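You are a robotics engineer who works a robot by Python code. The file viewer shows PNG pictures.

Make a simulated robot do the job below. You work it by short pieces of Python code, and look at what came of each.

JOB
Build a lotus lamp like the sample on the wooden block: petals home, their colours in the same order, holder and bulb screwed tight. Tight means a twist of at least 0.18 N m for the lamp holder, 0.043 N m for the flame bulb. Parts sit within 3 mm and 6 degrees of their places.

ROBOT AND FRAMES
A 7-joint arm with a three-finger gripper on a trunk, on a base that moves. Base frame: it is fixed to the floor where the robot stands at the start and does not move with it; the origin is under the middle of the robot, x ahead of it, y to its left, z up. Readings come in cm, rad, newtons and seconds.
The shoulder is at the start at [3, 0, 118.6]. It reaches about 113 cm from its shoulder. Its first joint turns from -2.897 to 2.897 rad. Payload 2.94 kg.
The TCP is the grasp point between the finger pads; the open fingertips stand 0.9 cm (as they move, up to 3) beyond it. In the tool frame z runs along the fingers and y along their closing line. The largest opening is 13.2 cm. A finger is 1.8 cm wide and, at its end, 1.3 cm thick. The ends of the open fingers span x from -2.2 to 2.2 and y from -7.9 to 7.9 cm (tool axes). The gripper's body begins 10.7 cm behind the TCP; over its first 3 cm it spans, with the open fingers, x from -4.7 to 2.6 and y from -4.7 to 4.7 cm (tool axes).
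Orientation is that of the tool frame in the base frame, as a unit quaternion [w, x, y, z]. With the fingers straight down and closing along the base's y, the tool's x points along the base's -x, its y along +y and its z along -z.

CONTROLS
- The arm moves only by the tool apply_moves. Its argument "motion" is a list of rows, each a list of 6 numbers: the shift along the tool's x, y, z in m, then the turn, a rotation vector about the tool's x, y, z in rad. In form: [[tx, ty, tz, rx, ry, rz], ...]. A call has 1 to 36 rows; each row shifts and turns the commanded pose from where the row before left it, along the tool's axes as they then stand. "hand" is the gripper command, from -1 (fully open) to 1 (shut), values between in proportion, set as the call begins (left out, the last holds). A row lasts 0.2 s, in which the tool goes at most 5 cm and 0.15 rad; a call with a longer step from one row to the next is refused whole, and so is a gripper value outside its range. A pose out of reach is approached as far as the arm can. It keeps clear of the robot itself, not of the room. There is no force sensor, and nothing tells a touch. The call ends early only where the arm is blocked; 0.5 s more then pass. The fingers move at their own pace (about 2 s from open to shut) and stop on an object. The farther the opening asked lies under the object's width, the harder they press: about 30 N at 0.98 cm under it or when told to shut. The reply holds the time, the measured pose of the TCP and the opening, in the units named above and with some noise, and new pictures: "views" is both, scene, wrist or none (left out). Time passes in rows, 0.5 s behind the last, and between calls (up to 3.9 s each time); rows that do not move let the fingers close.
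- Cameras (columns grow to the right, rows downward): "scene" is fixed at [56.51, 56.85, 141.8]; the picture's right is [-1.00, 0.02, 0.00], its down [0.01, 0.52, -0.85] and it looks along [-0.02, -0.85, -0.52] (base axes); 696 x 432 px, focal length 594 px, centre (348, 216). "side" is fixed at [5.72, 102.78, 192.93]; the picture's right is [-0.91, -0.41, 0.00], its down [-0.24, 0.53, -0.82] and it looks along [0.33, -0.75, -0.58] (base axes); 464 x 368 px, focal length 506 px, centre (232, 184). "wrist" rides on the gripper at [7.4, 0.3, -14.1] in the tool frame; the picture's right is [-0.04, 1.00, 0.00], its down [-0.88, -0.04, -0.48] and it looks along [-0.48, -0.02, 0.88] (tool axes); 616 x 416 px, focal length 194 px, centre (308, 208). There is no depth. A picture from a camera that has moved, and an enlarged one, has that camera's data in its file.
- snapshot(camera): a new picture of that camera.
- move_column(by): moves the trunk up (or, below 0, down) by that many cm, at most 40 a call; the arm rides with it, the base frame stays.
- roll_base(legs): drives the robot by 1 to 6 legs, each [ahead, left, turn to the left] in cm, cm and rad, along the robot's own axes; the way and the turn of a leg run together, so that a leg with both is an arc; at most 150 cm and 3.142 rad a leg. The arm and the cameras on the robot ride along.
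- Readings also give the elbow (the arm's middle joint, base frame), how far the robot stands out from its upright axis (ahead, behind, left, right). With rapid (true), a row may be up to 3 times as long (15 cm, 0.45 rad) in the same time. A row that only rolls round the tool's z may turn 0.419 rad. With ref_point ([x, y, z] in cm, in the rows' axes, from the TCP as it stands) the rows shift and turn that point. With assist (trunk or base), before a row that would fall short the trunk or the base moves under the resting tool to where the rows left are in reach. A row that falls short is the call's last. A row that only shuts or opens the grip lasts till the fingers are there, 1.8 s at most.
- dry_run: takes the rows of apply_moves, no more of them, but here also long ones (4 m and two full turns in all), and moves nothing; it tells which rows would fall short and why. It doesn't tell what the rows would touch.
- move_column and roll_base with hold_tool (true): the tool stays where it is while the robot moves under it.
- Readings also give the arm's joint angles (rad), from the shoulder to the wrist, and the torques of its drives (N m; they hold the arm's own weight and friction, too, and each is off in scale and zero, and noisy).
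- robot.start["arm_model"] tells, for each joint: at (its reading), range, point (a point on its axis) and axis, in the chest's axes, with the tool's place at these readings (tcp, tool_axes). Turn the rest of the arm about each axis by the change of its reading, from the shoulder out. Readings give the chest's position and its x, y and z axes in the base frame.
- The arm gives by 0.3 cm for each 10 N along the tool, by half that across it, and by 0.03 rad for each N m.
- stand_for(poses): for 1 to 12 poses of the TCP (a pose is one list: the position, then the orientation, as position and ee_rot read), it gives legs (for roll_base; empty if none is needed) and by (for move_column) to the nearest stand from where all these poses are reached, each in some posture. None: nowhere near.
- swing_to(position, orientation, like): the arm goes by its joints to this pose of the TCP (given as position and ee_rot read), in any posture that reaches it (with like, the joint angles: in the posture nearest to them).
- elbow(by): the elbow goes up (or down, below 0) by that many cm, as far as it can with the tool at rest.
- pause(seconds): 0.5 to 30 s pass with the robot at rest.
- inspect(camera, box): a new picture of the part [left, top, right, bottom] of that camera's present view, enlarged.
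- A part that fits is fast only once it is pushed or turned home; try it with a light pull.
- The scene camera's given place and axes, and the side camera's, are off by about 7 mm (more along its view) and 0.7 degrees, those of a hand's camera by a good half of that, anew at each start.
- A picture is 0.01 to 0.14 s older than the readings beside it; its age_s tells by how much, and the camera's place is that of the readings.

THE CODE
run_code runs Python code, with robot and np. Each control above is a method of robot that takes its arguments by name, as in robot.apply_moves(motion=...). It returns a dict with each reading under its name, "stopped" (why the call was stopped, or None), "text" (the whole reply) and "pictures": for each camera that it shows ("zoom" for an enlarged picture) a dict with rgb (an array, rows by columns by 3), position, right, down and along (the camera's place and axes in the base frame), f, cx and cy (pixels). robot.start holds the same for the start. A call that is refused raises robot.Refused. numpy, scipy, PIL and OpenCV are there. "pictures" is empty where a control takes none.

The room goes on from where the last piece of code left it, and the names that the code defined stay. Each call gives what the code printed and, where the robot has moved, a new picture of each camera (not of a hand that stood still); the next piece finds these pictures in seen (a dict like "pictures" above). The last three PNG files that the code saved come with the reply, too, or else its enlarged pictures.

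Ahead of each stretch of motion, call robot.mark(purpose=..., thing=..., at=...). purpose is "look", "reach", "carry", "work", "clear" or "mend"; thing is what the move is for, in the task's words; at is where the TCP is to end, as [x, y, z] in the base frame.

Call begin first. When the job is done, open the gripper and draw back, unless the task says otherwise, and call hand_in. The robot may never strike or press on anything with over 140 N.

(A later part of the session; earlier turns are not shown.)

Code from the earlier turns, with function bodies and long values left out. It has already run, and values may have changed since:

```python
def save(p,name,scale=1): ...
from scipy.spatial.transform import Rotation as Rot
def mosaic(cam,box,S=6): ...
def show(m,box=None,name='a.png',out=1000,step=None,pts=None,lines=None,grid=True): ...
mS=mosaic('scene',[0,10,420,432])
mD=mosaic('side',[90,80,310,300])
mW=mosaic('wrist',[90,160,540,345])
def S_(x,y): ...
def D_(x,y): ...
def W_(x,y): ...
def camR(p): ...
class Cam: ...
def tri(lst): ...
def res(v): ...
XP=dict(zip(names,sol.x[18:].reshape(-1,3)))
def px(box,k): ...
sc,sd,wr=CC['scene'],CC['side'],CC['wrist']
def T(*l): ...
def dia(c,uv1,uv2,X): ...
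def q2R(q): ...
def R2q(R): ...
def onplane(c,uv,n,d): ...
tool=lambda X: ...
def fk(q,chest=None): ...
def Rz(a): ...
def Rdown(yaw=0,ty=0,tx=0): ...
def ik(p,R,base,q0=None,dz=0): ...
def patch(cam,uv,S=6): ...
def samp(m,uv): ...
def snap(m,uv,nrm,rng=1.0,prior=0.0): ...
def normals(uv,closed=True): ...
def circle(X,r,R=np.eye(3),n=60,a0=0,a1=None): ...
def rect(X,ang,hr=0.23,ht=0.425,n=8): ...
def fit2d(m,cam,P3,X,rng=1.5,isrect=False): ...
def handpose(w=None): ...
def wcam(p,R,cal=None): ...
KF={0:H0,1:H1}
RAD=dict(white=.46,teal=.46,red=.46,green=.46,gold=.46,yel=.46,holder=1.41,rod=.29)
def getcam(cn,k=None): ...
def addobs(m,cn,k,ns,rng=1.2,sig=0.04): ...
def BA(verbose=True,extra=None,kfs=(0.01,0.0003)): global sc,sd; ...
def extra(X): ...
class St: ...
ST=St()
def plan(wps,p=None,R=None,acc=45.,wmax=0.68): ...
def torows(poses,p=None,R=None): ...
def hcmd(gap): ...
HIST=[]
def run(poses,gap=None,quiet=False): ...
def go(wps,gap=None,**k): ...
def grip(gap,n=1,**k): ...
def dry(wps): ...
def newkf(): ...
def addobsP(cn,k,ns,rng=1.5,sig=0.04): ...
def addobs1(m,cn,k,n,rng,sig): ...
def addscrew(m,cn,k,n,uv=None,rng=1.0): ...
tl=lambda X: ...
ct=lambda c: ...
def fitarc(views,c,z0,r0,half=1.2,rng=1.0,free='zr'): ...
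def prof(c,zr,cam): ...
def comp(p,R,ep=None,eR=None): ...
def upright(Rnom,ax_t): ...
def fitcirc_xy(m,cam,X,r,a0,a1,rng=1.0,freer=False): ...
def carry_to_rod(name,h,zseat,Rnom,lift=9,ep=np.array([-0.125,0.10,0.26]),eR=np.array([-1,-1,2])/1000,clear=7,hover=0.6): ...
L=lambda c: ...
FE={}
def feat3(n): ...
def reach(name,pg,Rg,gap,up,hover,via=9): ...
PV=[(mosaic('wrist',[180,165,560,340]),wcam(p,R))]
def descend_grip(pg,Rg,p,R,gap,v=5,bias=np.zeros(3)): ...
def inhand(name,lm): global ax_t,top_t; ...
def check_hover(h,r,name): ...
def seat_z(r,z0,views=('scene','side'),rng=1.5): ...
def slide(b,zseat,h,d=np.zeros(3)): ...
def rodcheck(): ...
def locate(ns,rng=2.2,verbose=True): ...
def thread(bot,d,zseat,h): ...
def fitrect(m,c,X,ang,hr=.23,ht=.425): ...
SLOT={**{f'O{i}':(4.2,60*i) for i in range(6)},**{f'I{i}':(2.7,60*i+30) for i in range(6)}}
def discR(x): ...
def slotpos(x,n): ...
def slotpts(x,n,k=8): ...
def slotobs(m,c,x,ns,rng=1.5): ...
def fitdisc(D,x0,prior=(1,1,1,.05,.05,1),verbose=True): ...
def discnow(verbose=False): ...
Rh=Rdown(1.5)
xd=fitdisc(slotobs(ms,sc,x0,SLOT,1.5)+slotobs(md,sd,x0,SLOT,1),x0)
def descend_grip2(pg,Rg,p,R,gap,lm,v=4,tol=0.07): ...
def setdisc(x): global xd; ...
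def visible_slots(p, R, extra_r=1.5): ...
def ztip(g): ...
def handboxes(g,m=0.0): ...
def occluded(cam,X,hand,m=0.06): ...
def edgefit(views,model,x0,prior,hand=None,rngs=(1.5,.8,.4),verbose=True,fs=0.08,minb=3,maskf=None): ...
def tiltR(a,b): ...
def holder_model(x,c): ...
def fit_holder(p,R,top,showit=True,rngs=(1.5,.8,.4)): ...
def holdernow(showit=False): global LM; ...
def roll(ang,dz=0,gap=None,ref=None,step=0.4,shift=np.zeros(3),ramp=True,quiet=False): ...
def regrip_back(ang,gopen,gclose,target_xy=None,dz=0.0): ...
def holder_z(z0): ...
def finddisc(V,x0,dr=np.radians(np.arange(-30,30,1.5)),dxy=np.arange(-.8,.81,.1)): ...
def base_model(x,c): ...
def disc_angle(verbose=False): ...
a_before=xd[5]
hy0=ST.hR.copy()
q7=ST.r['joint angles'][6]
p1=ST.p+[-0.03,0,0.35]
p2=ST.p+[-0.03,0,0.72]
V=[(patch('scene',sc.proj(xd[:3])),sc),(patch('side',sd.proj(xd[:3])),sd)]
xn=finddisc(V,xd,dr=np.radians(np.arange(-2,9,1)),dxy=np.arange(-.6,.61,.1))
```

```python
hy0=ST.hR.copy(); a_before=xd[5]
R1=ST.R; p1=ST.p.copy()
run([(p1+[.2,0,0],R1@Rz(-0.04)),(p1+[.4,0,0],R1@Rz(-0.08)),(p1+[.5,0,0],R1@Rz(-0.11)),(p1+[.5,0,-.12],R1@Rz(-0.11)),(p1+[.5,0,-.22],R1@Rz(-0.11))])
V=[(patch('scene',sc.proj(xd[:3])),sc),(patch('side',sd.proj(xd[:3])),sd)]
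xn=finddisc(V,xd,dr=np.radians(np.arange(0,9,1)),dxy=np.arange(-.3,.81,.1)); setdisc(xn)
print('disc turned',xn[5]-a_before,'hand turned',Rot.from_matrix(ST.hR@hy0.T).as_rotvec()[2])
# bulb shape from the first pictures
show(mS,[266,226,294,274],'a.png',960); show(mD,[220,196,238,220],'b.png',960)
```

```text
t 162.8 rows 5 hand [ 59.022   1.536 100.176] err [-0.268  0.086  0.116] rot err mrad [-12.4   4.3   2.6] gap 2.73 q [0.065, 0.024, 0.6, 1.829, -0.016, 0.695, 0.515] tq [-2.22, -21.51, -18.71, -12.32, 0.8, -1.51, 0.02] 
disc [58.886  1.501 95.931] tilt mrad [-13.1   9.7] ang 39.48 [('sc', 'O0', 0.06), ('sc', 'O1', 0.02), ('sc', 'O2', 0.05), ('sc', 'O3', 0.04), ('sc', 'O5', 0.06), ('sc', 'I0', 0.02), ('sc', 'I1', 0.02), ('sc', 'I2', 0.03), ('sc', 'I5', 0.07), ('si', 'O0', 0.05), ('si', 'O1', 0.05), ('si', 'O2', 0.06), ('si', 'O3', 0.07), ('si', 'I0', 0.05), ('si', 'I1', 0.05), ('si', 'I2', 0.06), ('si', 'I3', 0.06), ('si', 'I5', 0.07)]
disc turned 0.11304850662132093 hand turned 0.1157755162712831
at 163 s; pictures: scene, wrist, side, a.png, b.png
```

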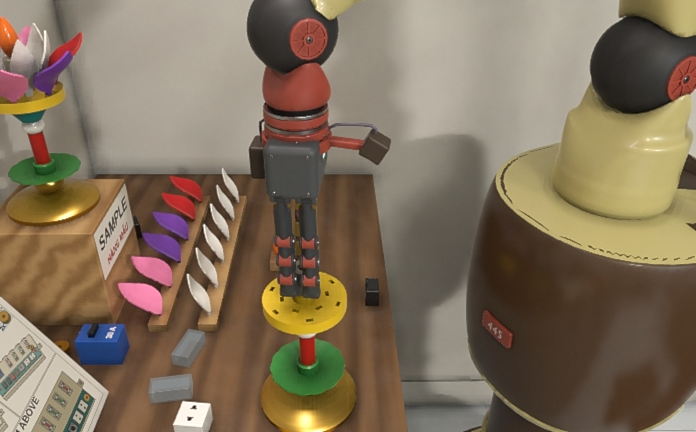

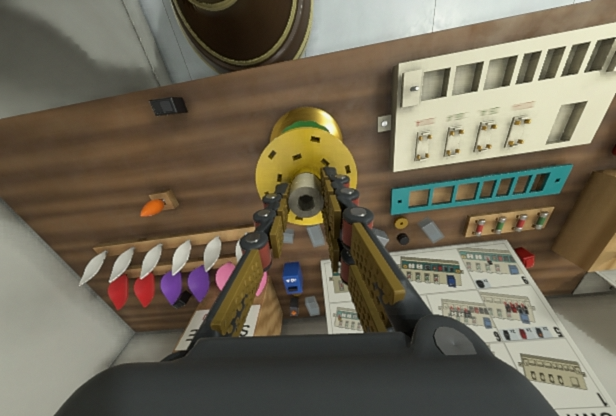

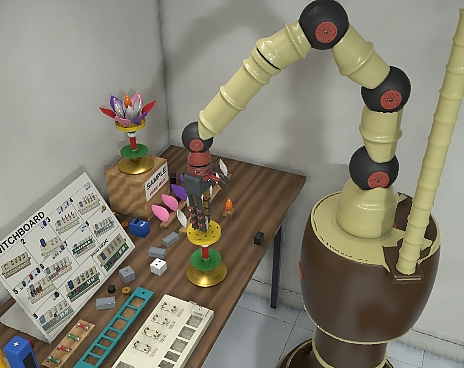

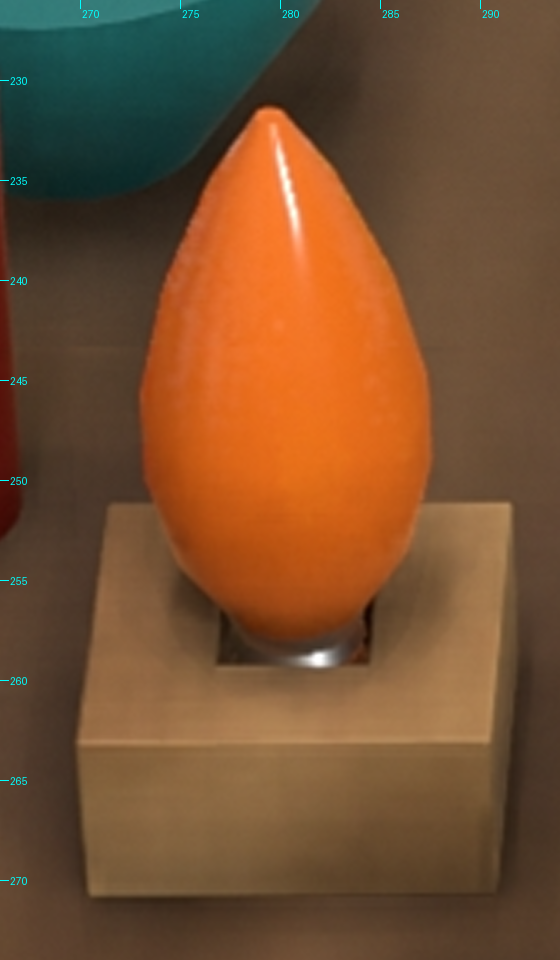

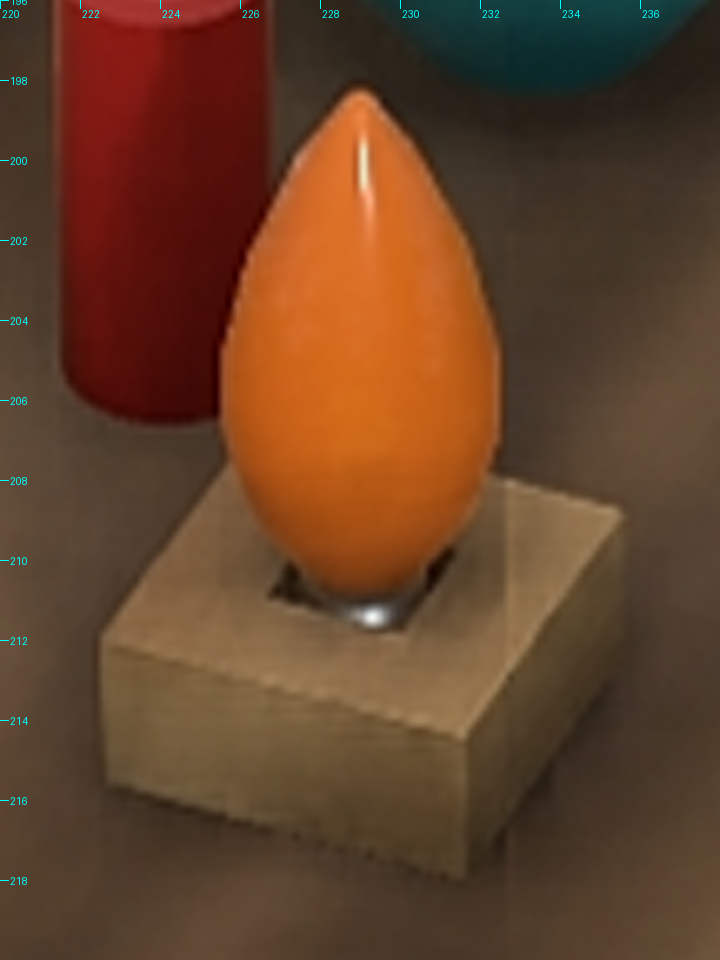

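```python
BZ=np.array([0,.1,.5,1.0,1.5,2.0,2.5,3.0,3.5,4.0,4.5,4.9,5.2]); BR0=np.array([.08,.15,.42,.68,.9,1.05,1.18,1.26,1.27,1.2,1.02,.8,.6])
from scipy.interpolate import PchipInterpolator
def revolve_sil(top,R,zs,rs,c,n=45,d0=0.05,d1=None):
    f=PchipInterpolator(zs,rs); d=np.linspace(d0,zs[-1] if d1 is None else d1,n); r=f(d); dr=f.derivative()(d); v=(c.pos-top)@R
    # point (r cos a, r sin a, -d), normal (cos a, sin a, dr)
    rho=np.hypot(v[0],v[1]); a0=np.arctan2(v[1],v[0]); k=np.clip((r-dr*(v[2]+d))/rho,-1,1); h=np.arccos(k)
    return [top+np.c_[r*np.cos(a0+s_*h),r*np.sin(a0+s_*h),-d]@R.T for s_ in (1,-1)]
def bulb_shape(x,c): return revolve_sil(x[:3],tiltR(x[3],x[4]),BZ,x[5:],c,d1=5.0)
Vb=[(mS,sc),(mD,sd),(mW,wcam(KF[0][0]+[-.032,-.058,.034],KF[0][1]@Rot.from_rotvec([.001,-.001,0]).as_matrix()))]
XP['bulb']=tri([(sc,S_(316,374)),(sd,D_(590,385)),(Vb[2][1],W_(644.5,595))]); print(XP['bulb'])
xb=edgefit(Vb,bulb_shape,np.r_[XP['bulb']+[0,0,.03],0,0,BR0],np.r_[.2,.2,.03,.03,.03,np.full(len(BR0),.1)],rngs=(1.2,.8,.4,.4)); BR=xb[5:]
print(np.c_[BZ,BR].T)
show(mS,[266,226,294,274],'a.png',960,lines=[sc.proj(L) for L in bulb_shape(xb,sc)]); show(mW,[335,262,362,295],'b.png',800,lines=[Vb[2][1].proj(L) for L in bulb_shape(xb,Vb[2][1])])
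for a,b in [((216,664),(371,664)),((78,742),(491,742)),((108,504),(511,503)),((89,895),(498,893))]:
    f=px([266,226],20); print(sc.onz(f(*a),79.8),sc.onz(f(*b),79.8))
```

```text
[ 64.218 -28.816  85.14 ]
fit [ 64.245 -28.817  85.161   0.004   0.002   0.128   0.182   0.438   0.678   0.878   1.052   1.159   1.252   1.252   1.13    0.98    0.722   0.569] [('scene', 90, 0.024), ('side', 90, 0.018), ('wrist', 90, 0.038)]
[[0.    0.1   0.5   1.    1.5   2.    2.5   3.    3.5   4.    4.5   4.9   5.2  ]
 [0.128 0.182 0.438 0.678 0.878 1.052 1.159 1.252 1.252 1.13  0.98  0.722 0.569]]
[ 64.909 -28.213  79.8  ] [ 63.554 -28.194  79.8  ]
[ 66.027 -27.08   79.8  ] [ 62.45  -27.032  79.8  ]
[ 66.032 -30.65   79.8  ] [ 62.44 -30.62  79.8 ]
[ 65.767 -24.888  79.8  ] [ 62.289 -24.867  79.8  ]
at 163 s; pictures: a.png, b.png
```

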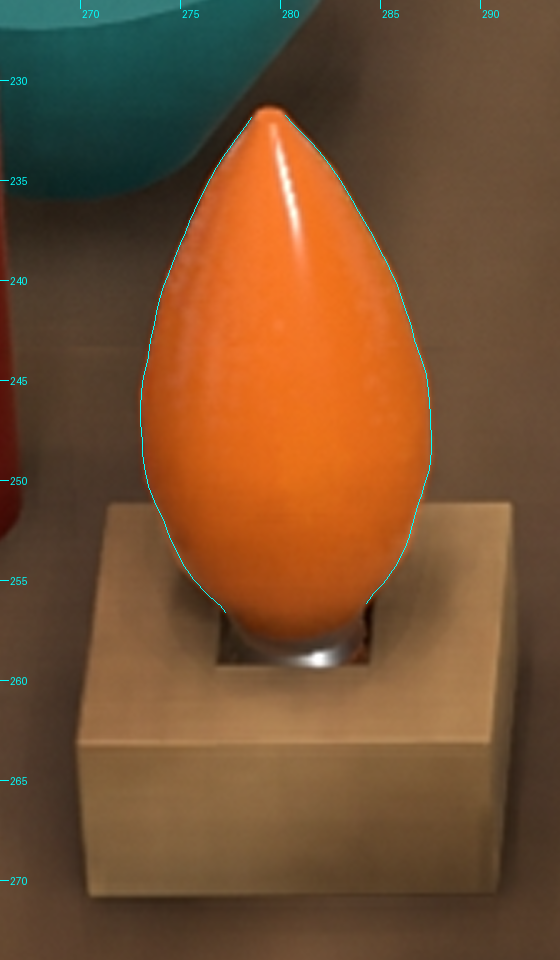

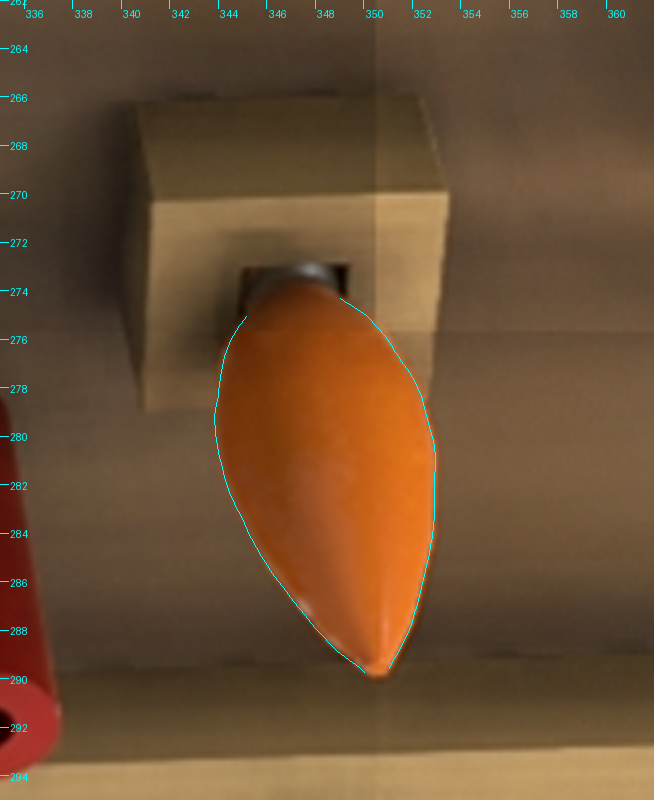

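```python
robot.mark(purpose='clear',thing='lamp holder',at=[58.7,1.3,106])
run([(ST.p+[-0.15,-0.15,-0.05],ST.R),(ST.p+[-0.3,-0.3,-0.1],ST.R)])
grip(4.4,1)
def bulb_model(x,c): return revolve_sil(x[:3],tiltR(x[3],x[4]),BZ,BR,c,d1=5.0)
EP=np.array([-0.15,0.15,0.18])
pb=np.r_[xb[:2],xb[2]-3.25+1.4]-Rh@np.array([0.0,0.04,0])
a,Ra=comp(pb,Rh,EP,np.zeros(3))
P=plan([(np.r_[ST.p[:2],107.5],Rdown(0.0),20,2.5),(a+[0,2,14],Rdown(1.2),24,6),(a+[0,0,3.2],Ra,12)])
print(len(P)); print(np.array([p_ for p_,_ in P]))
robot.mark(purpose='reach',thing='flame bulb',at=[float(x) for x in pb])
r=run(P,gap=4.4)
V=[(patch('scene',sc.proj(xd[:3])),sc),(patch('side',sd.proj(xd[:3])),sd)]
xn=finddisc(V,xd*[1,1,1,0,0,1]-[0,0,.07,0,0,0],dr=np.radians(np.arange(-2,3,1)),dxy=np.arange(-.6,.61,.1)); setdisc(xn)
XP['rod']=np.r_[xd[:2]-[0.011,0.02],XP['rod'][2]]
x,V=holder_z(100.24); xhold=x
def fit_bulb(p,R,x0,showit=False,gap=None,model=None,wrist=True):
    model=model or bulb_model
    wc=wcam(p,R); c=x0[:3]-[0,0,3.5]; V=[(patch('scene',sc.proj(c)),sc),(patch('side',sd.proj(c)),sd)]+([(patch('wrist',wc.proj(c)),wc)] if wrist else [])
    x=edgefit(V,model,x0,[.3,.3,.3,.03,.03],(p,R,ST.r['finger_gap']))
    if showit:
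        for (m,cm),n in zip(V,'abc'):
            u=cm.proj(c); w={'scene':33,'side':14,'wrist':32}[cm.name]
            show(m,[u[0]-w,u[1]-w,u[0]+w,u[1]+w],n+'.png',720,lines=[cm.proj(L) for L in model(x,cm)])
    return x
p,R=handpose(); wc=wcam(p,R); mw=patch('wrist',wc.proj(xb[:3]-[0,0,3]))
xw=edgefit([(mw,wc)],bulb_model,xb[:5],[.3,.3,.01,.002,.002],(p,R,4.4),rngs=(2.5,1,.5)); print('hand-target by wrist',(p-xw[:3])-(pb-xb[:3]))
p=p-(xw[:3]-xb[:3])
show(mw,None,'a.png',800,lines=[wc.proj(L) for L in bulb_model(xw,wc)]); show(V[0][0],None,'b.png',1000)
```

```text
t 163.7 rows 2 hand [ 58.753   1.321 100.194] err [-0.237  0.171  0.235] rot err mrad [-1.6 -1.6  1.5] gap 2.73 q [0.072, 0.014, 0.606, 1.84, -0.003, 0.677, 0.497] tq [-1.27, -20.36, -18.04, -11.04, 0.47, -0.82, 0.01] 
t 164.6 rows 1 hand [ 58.804   1.375 100.267] err [-0.186  0.225  0.308] rot err mrad [-3.6 -4.3  3.2] gap 4.44 q [0.072, 0.012, 0.606, 1.841, -0.003, 0.677, 0.499] tq [0.21, -19.99, -16.54, -8.92, -0.01, -0.01, -0.04] 
17
[[ 58.99    1.15  100.823]
 [ 58.99    1.15  103.413]
 [ 59.104   0.562 106.67 ]
 [ 59.657  -2.294 106.23 ]
 [ 60.261  -5.415 105.079]
 [ 60.866  -8.537 103.928]
 [ 61.47  -11.658 102.777]
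 [ 62.075 -14.78  101.626]
 [ 62.679 -17.902 100.475]
 [ 63.284 -21.023  99.324]
 [ 63.84  -23.965  97.882]
 [ 64.198 -26.05   95.93 ]
 [ 64.369 -27.246  93.921]
 [ 64.434 -27.969  91.691]
 [ 64.435 -28.405  89.381]
 [ 64.435 -28.812  87.181]
 [ 64.435 -28.97   86.331]]
t 169.0 rows 17 hand [ 64.275 -28.689  86.541] err [-0.16   0.281  0.209] rot err mrad [-0.  -1.3  2.1] gap 4.44 q [0.714, 0.291, 0.705, 1.676, 0.005, 0.468, -1.77] tq [-0.26, -25.35, -17.07, -6.48, -0.12, 0.0, -0.05] 
disc [58.723  1.294 95.853] tilt mrad [-0.3  0. ] ang 39.55 [('sc', 'O0', 0.05), ('sc', 'O1', 0.01), ('sc', 'O2', 0.04), ('sc', 'O3', 0.04), ('sc', 'O5', 0.05), ('sc', 'I0', 0.03), ('sc', 'I1', 0.02), ('sc', 'I2', 0.04), ('sc', 'I4', 0.02), ('sc', 'I5', 0.05), ('si', 'O0', 0.06), ('si', 'O1', 0.06), ('si', 'O2', 0.06), ('si', 'O3', 0.06), ('si', 'O5', 0.06), ('si', 'I0', 0.05), ('si', 'I1', 0.07), ('si', 'I2', 0.07), ('si', 'I3', 0.06), ('si', 'I5', 0.06)]
holder top [ 58.707   1.261 100.255] gap to hub 0.0021126826487432027
fit [ 64.195 -28.734  85.162  -0.009   0.015] [('wrist', 80, 0.106)]
hand-target by wrist [0.041 0.048 3.228]
at 169 s; pictures: scene, wrist, side, a.png, b.png
```

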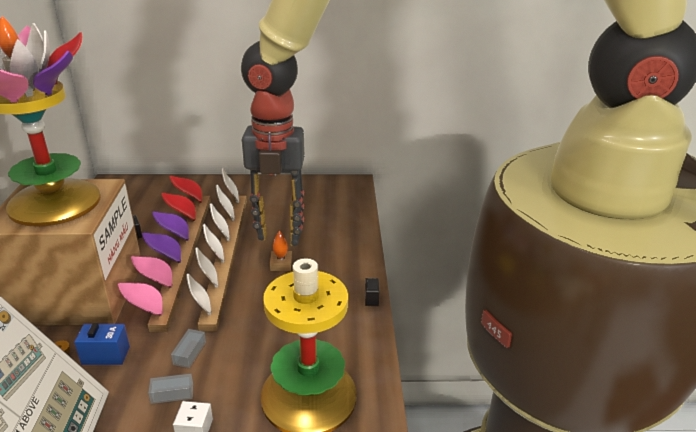

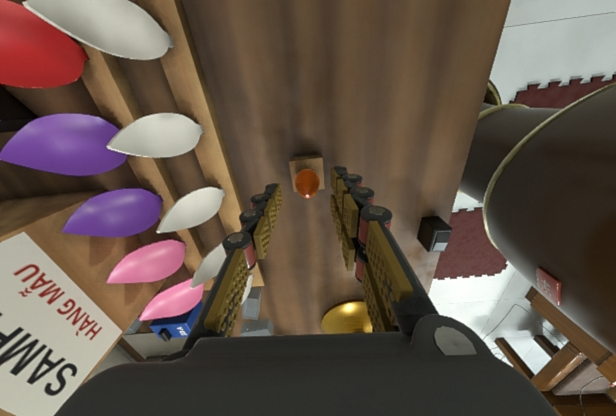

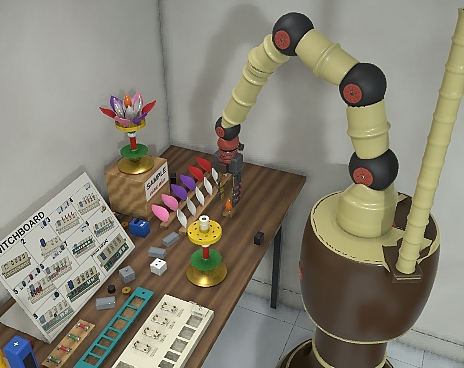

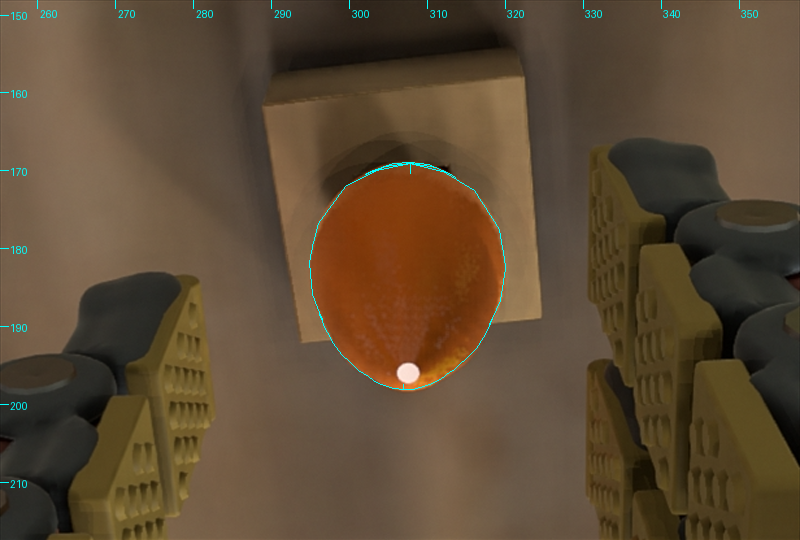

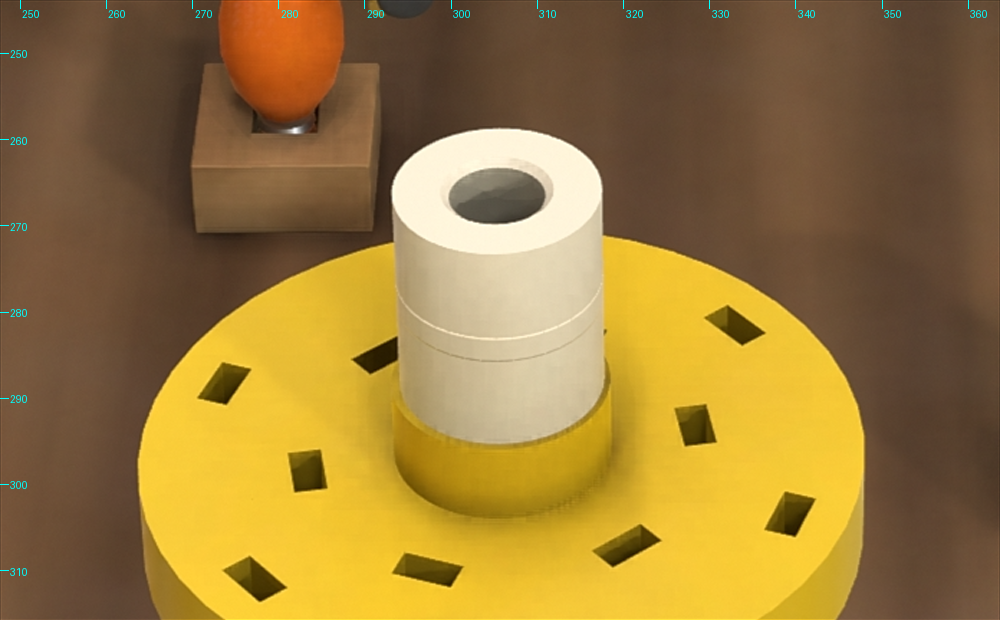

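```python
PV.append((mosaic('wrist',[0,0,260,330]),wcam(p,R)))
RAD['btip']=0.125; XP['btip']=xb[:3].copy(); FE['btip']=lambda X:(circle(X,.125,n=30),False)
p,R=locate(['btip']); print(p-pb)
descend_grip2(pb,Rh,p,R,2.0,['btip'])
p,R=handpose(); xg=fit_bulb(p,R,xb[:5],True); print('tip in tool',(xg[:3]-p)@R,'moved',xg-xb[:5])
```

```text
locate [ 0.09  -0.065 -0.022] [-0.  -0.1  0. ] {'btip': 0.01}
[0.08  0.066 3.207]
t 170.3 rows 4 hand [ 64.145 -28.839  83.322] err [-0.21   0.196  0.198] rot err mrad [ 1.4 -2.9  2. ] gap 4.44 q [0.717, 0.346, 0.731, 1.648, 0.007, 0.415, -1.775] tq [0.44, -25.62, -16.59, -6.0, 0.0, 0.11, -0.06] 
locate [ 0.073 -0.1   -0.04 ] [ 0.1  0.1 -0. ] {'btip': 0.0}
grip offset [0.067 0.119 0.029]
t 171.1 rows 4 hand [ 64.255 -28.768  83.28 ] err [-0.153  0.172  0.133] rot err mrad [1.5 0.3 1.4] gap 2.4 q [0.714, 0.347, 0.73, 1.646, 0.007, 0.417, -1.772] tq [0.55, -25.37, -16.73, -6.47, 0.06, 0.04, -0.07] 
fit [ 64.314 -28.819  85.12   -0.009   0.015] [('scene', 47, 0.079), ('side', 42, 0.065), ('wrist', 64, 0.186)]
tip in tool [ 0.044 -0.059 -1.84 ] moved [ 0.069 -0.002 -0.041 -0.012  0.013]
at 171 s; pictures: scene, wrist, side, a.png, b.png, c.png
```

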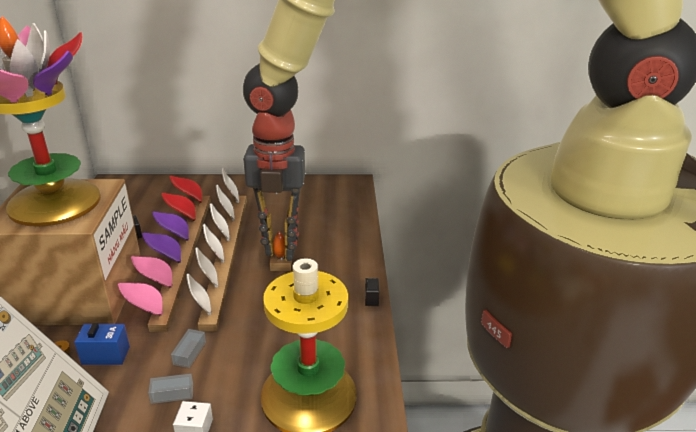

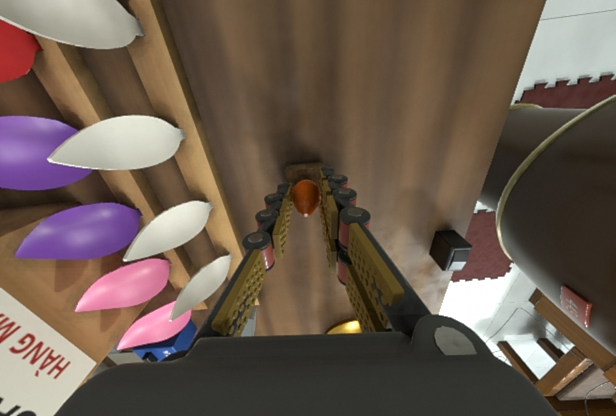

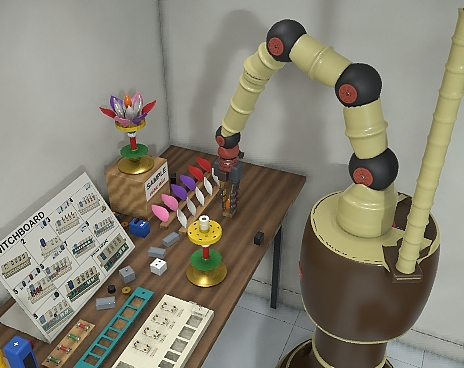

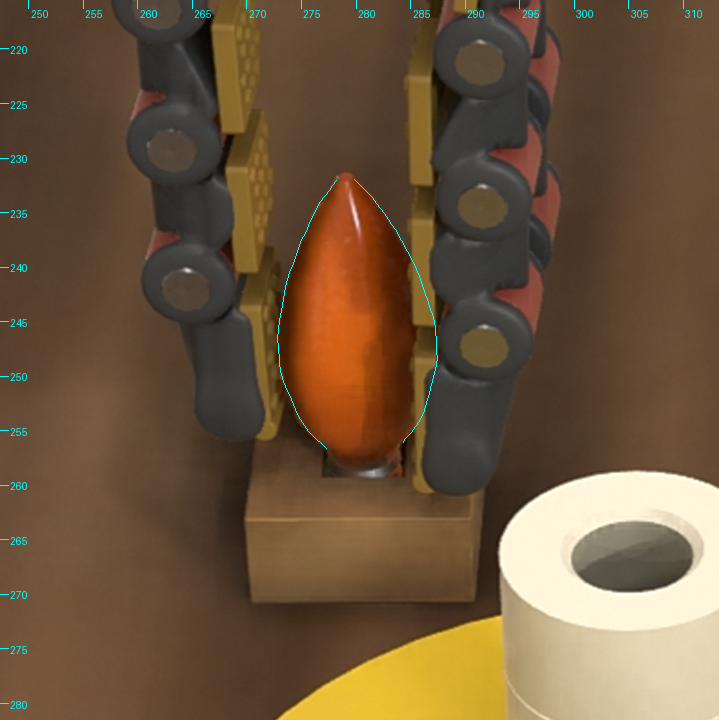

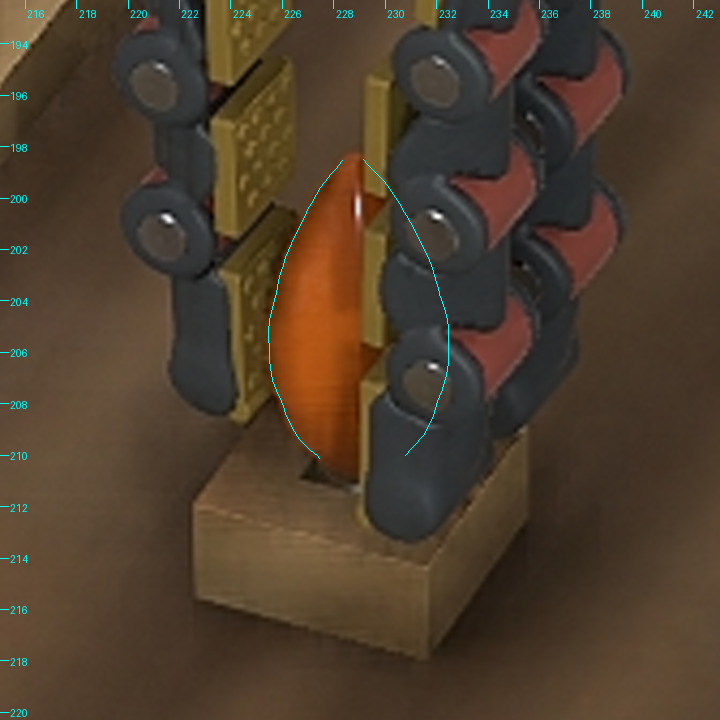

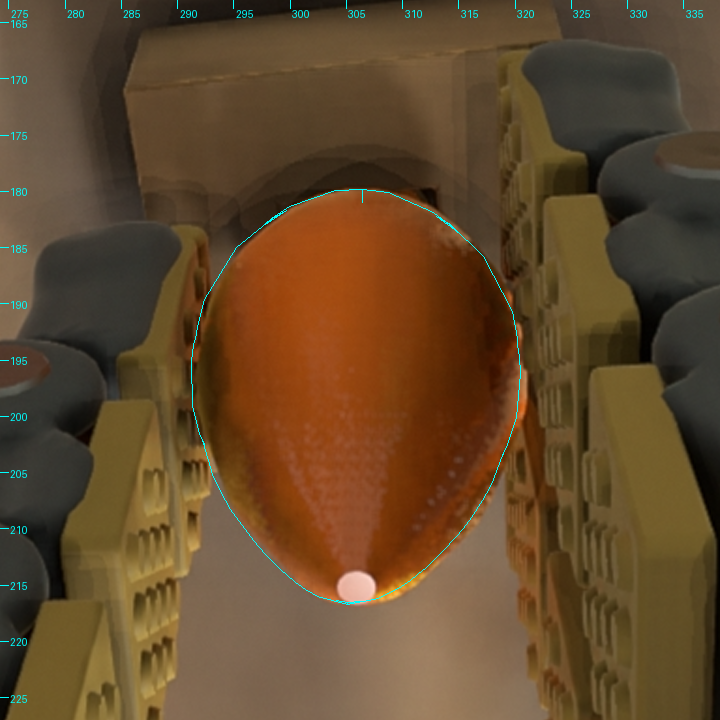

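```python
tip_t=(xg[:3]-p)@R; ax_t=(np.array([0,0,1.])*.5+tiltR(xg[3],xg[4])[:,2]*.5)@R
HT=np.r_[XP['rod'][:2],xhold[2]]
Rt=upright(Rdown(3.25),ax_t); tgt=HT+[0,0,7.0+0.5]-Rt@tip_t
a,Ra=comp(tgt,Rt,np.array([-0.1,0.2,0.2]),np.zeros(3))
u=ST.p-a; u[2]=0; u/=np.linalg.norm(u)
P=plan([(ST.p+[0,0,2.5],None,6,0.5),(ST.p+[0,0,13],Rdown(1.8),18,5),(a+u*7+[0,0,2.5],Rdown(3.0),24,4),(a+[0,0,1.5],Ra,12,1.2),(a,Ra,5)])
print(len(P)); print(np.array([p_ for p_,_ in P]))
robot.mark(purpose='carry',thing='flame bulb',at=[float(x) for x in tgt-[0,0,1.8]])
r=run(P); print(ST.hp-tgt)
LM=visible_slots(*handpose())+['nut','pin','sq']; p,R=locate(LM)
ax=R@ax_t; xg=fit_bulb(p,R,np.r_[p+R@tip_t,-ax[1],ax[0]],True); print('tip - holder top',xg[:3]-HT,'tip in tool',(xg[:3]-p)@R)
ms=patch('scene',sc.proj(HT+[0,0,2])); show(ms,[280,235,330,285],'d.png',900)
md=patch('side',sd.proj(HT+[0,0,2])); show(md,[193,203,215,225],'e.png',900)
```

```text
19
[[ 64.409 -28.94   83.945]
 [ 64.409 -28.94   85.142]
 [ 64.409 -28.94   86.641]
 [ 64.409 -28.94   89.722]
 [ 64.366 -28.711  93.295]
 [ 64.105 -27.328  96.22 ]
 [ 63.691 -25.133  98.116]
 [ 63.202 -22.536  99.496]
 [ 62.71  -19.926 100.861]
 [ 62.218 -17.316 102.225]
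 [ 61.726 -14.707 103.59 ]
 [ 61.234 -12.097 104.954]
 [ 60.742  -9.487 106.319]
 [ 60.221  -6.72  107.411]
 [ 59.761  -4.284 107.773]
 [ 59.319  -1.938 107.645]
 [ 58.897   0.303 107.263]
 [ 58.77    0.977 106.43 ]
 [ 58.762   1.018 105.715]]
t 175.9 rows 19 hand [ 58.509   1.379 105.938] err [-0.253  0.36   0.223] rot err mrad [ 2.7 -5.4 -1.3] gap 2.4 q [0.075, -0.056, 0.546, 1.847, 0.009, 0.803, -2.882] tq [0.61, -17.38, -16.26, -11.33, -0.03, 0.03, -0.09] 
[-0.153  0.16   0.023]
locate [ 0.04  -0.064 -0.05 ] [-1.2 -0.  -0.5] {'O0': 0.04, 'O4': 0.06, 'O5': 0.04, 'I0': 0.04, 'I4': 0.03, 'I5': 0.02, 'pin': 0.17, 'sq': 0.08}
fit [ 58.621   1.289 107.75    0.009  -0.005] [('scene', 24, 0.066), ('side', 34, 0.072), ('wrist', 74, 0.125)]
tip - holder top [-0.091  0.016  7.495] tip in tool [ 0.066  0.022 -1.863]
at 176 s; pictures: scene, wrist, side, c.png, d.png, e.png
```

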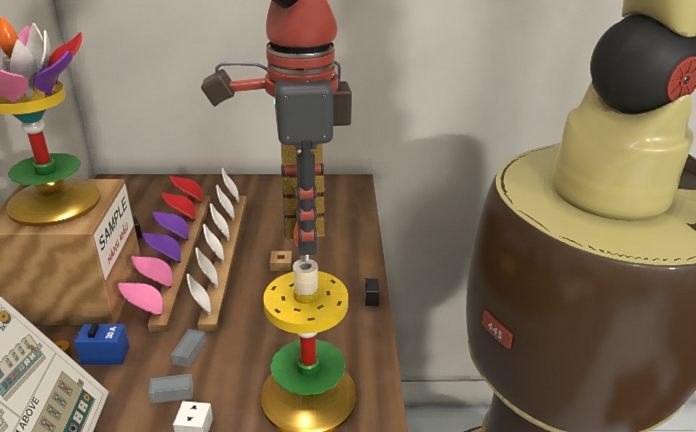

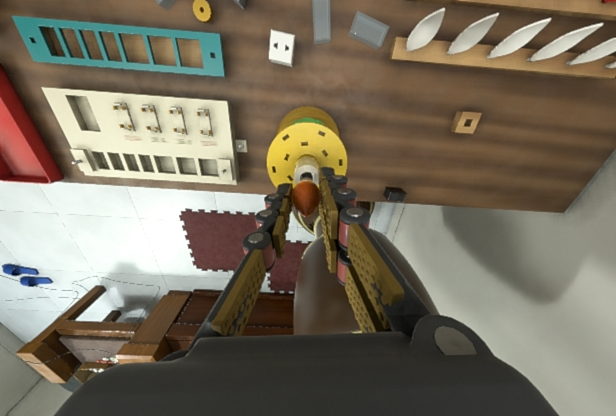

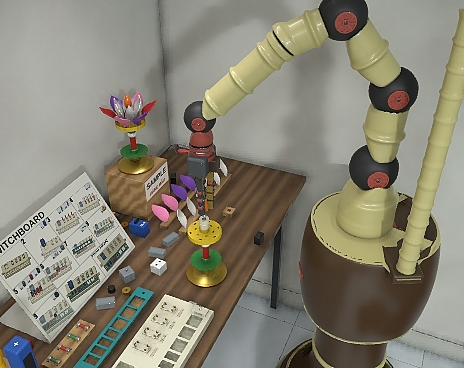

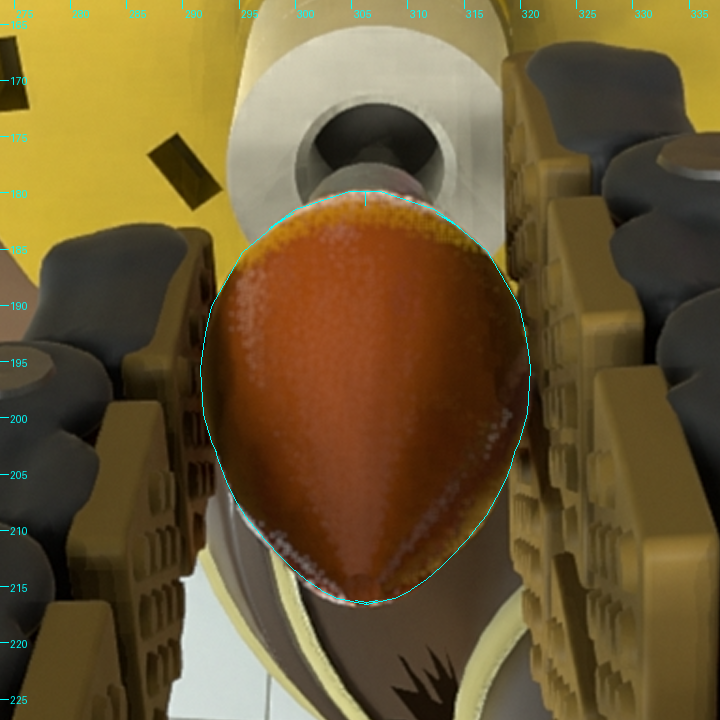

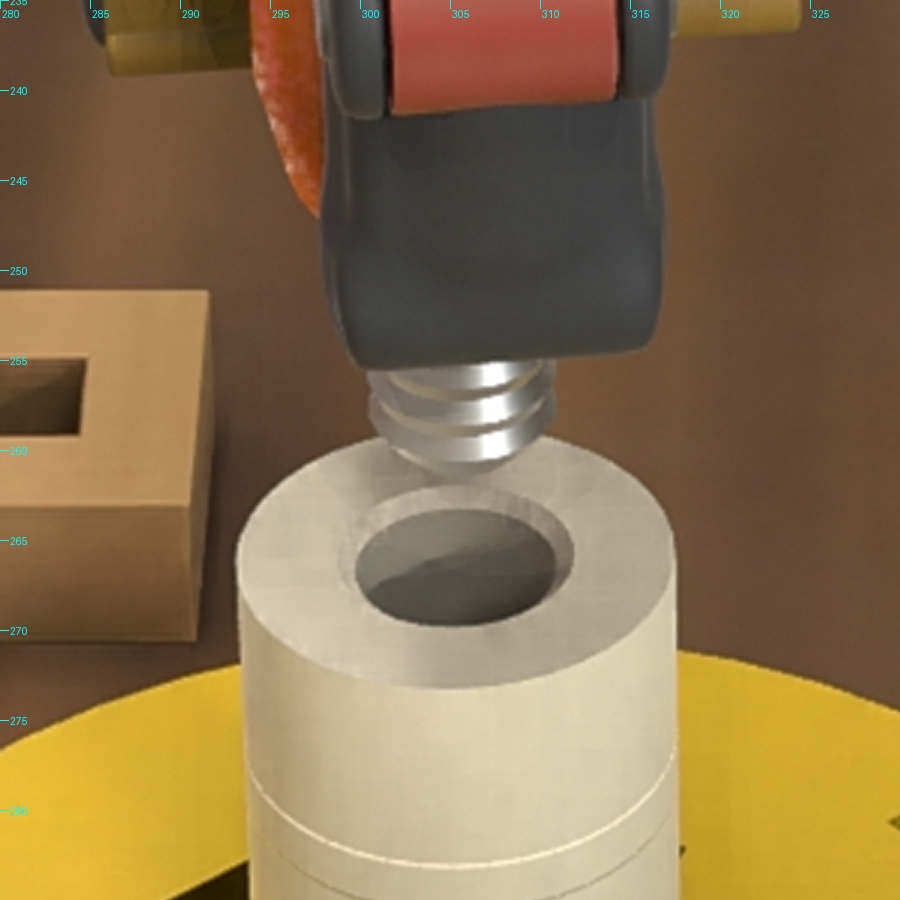

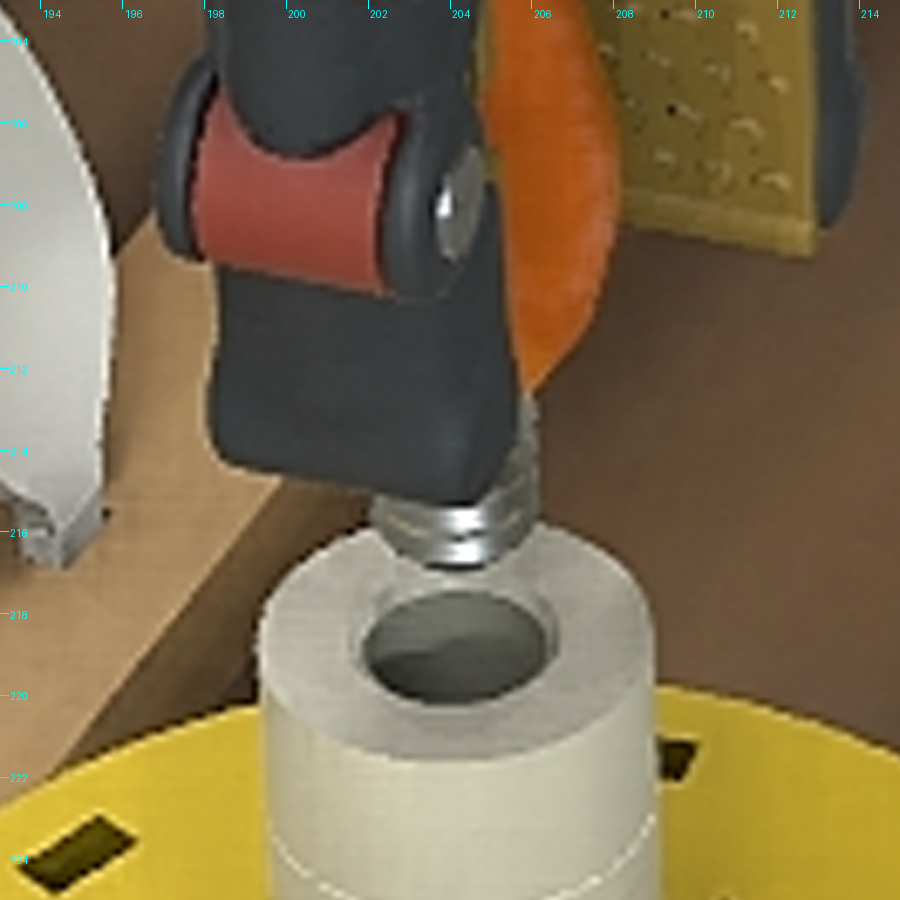

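```python
tip_t=(xg[:3]-p)@R
def bulbnow(showit=False,x0=None):
    LM=visible_slots(*handpose())+['nut','pin','sq']; p,R=locate(LM,verbose=False)
    xg=fit_bulb(p,R,np.r_[p+R@tip_t,0,0] if x0 is None else x0,showit); print('tip - holder top',xg[:3]-HT,'tip in tool',(xg[:3]-p)@R,'true-cmd',p-ST.p); return p,R,xg
d=np.array([0.05,-0.05,0])
go([(ST.p+d+[0,0,-0.4],None,1.5,0.1),(ST.p+d+[0,0,-1.6],None,2)])
p,R,xg=bulbnow(True)
```

```text
t 177.2 rows 5 hand [ 58.529   1.325 104.31 ] err [-0.283  0.356  0.195] rot err mrad [ 1.2 -2.6 -0.9] gap 2.4 q [0.079, -0.038, 0.562, 1.847, 0.01, 0.77, -2.885] tq [0.6, -18.42, -16.03, -9.84, -0.43, -0.13, 0.04] 
fit [ 58.674   1.278 106.159  -0.015  -0.014] [('scene', 24, 0.082), ('side', 33, 0.092), ('wrist', 75, 0.188)]
tip - holder top [-0.038  0.005  5.904] tip in tool [ 0.056 -0.045 -1.847] true-cmd [-0.19   0.273  0.196]
at 177 s; pictures: scene, wrist, side, a.png, b.png, c.png
```

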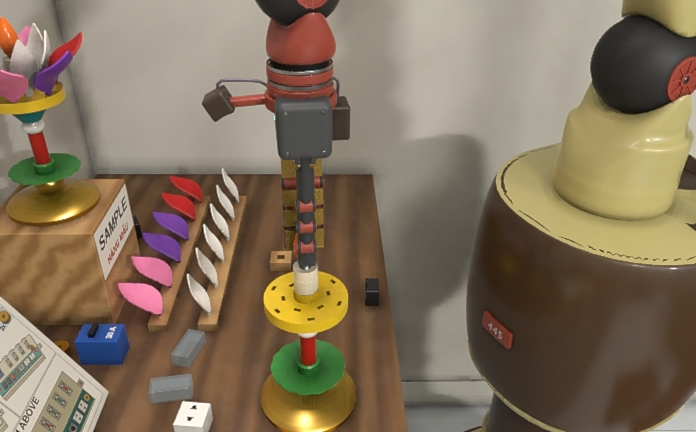

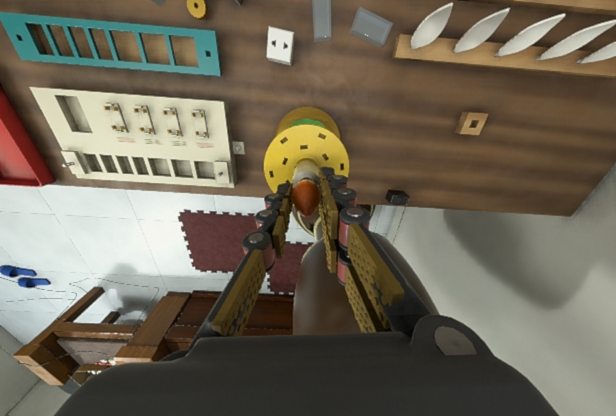

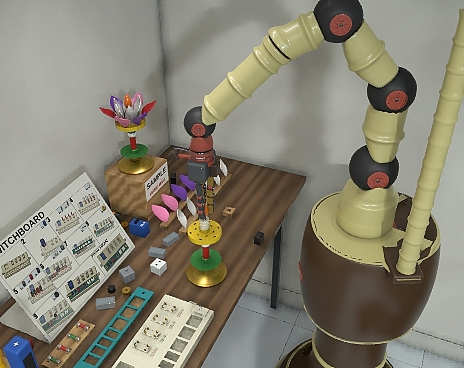

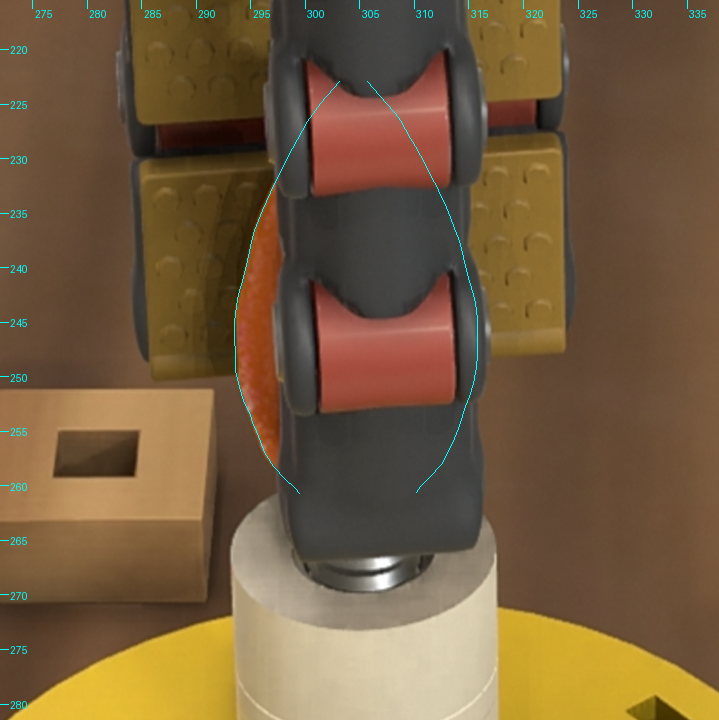

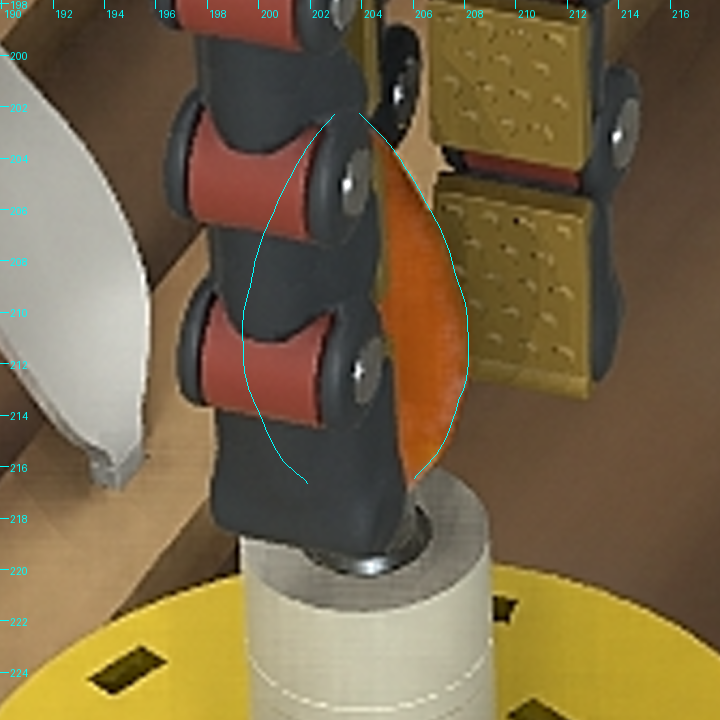

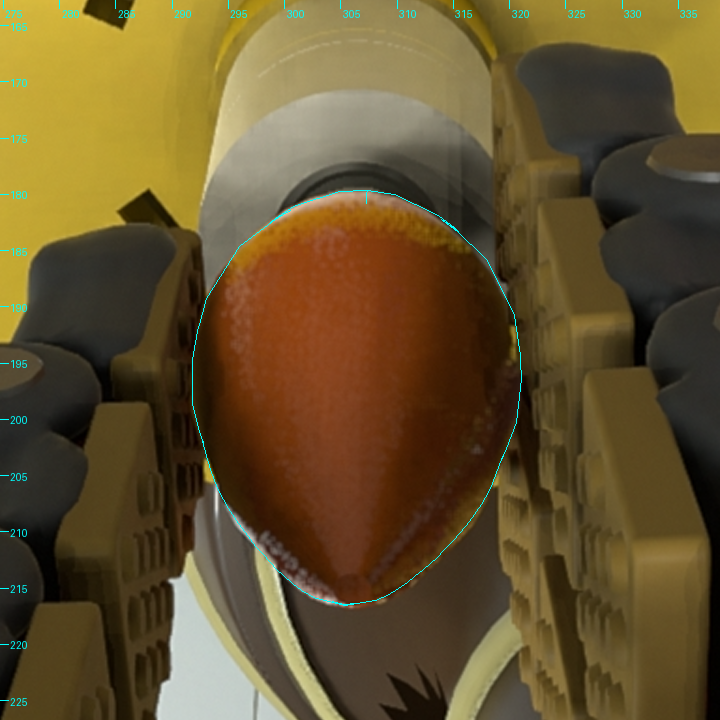

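```python
def samp_model(x,c):
    v=c.pos-x[:3]; a=np.arctan2(v[1],v[0])
    L=[circle(x[:3],5.0,n=40,a0=a-1.2,a1=a+1.2),circle(x[:3]-[0,0,1.4],5.0,n=40,a0=a-1.2,a1=a+1.2)]
    L+=[l[:28] for l in revolve_sil(np.r_[x[:2],x[2]+x[3]],np.eye(3),BZ,BR,c,d1=5.0)]
    return L
xs=edgefit([(mS,sc),(mD,sd)],samp_model,[96.82,-21.5,112.9,9.7],[.5,.5,.5,.5],rngs=(2,1,.5,.4)); print('sample tip above holder top',xs[3]-4.4)
show(mD,[110,88,150,135],'a.png',900,lines=[sd.proj(L) for L in samp_model(xs,sd)])
robot.mark(purpose='work',thing='flame bulb',at=[58.7,1.27,103.7])
go([(ST.p+[0.02,0,-0.33],None,1.0)])
p,R,xg=bulbnow(False)
save({'rgb':patch('scene',sc.proj(HT))['rgb']},'b.png')
```

```text
fit [ 96.775 -21.483 112.973   9.54 ] [('scene', 89, 0.069), ('side', 136, 0.051)]
sample tip above holder top 5.139914036008237
t 177.7 rows 2 hand [ 58.526   1.321 104.3  ] err [-0.306  0.352  0.515] rot err mrad [ 1.5 -3.8 -1.1] gap 2.4 q [0.079, -0.035, 0.562, 1.843, 0.01, 0.768, -2.883] tq [2.03, -14.53, -12.91, -8.62, -0.71, -0.68, -0.02] 
fit [ 58.694   1.241 106.162   0.002  -0.009] [('scene', 24, 0.056), ('side', 33, 0.097), ('wrist', 75, 0.107)]
tip - holder top [-0.018 -0.033  5.907] tip in tool [ 0.074 -0.003 -1.859] true-cmd [-0.21   0.275  0.517]
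at 178 s; pictures: scene, wrist, side, a.png, b.png
```

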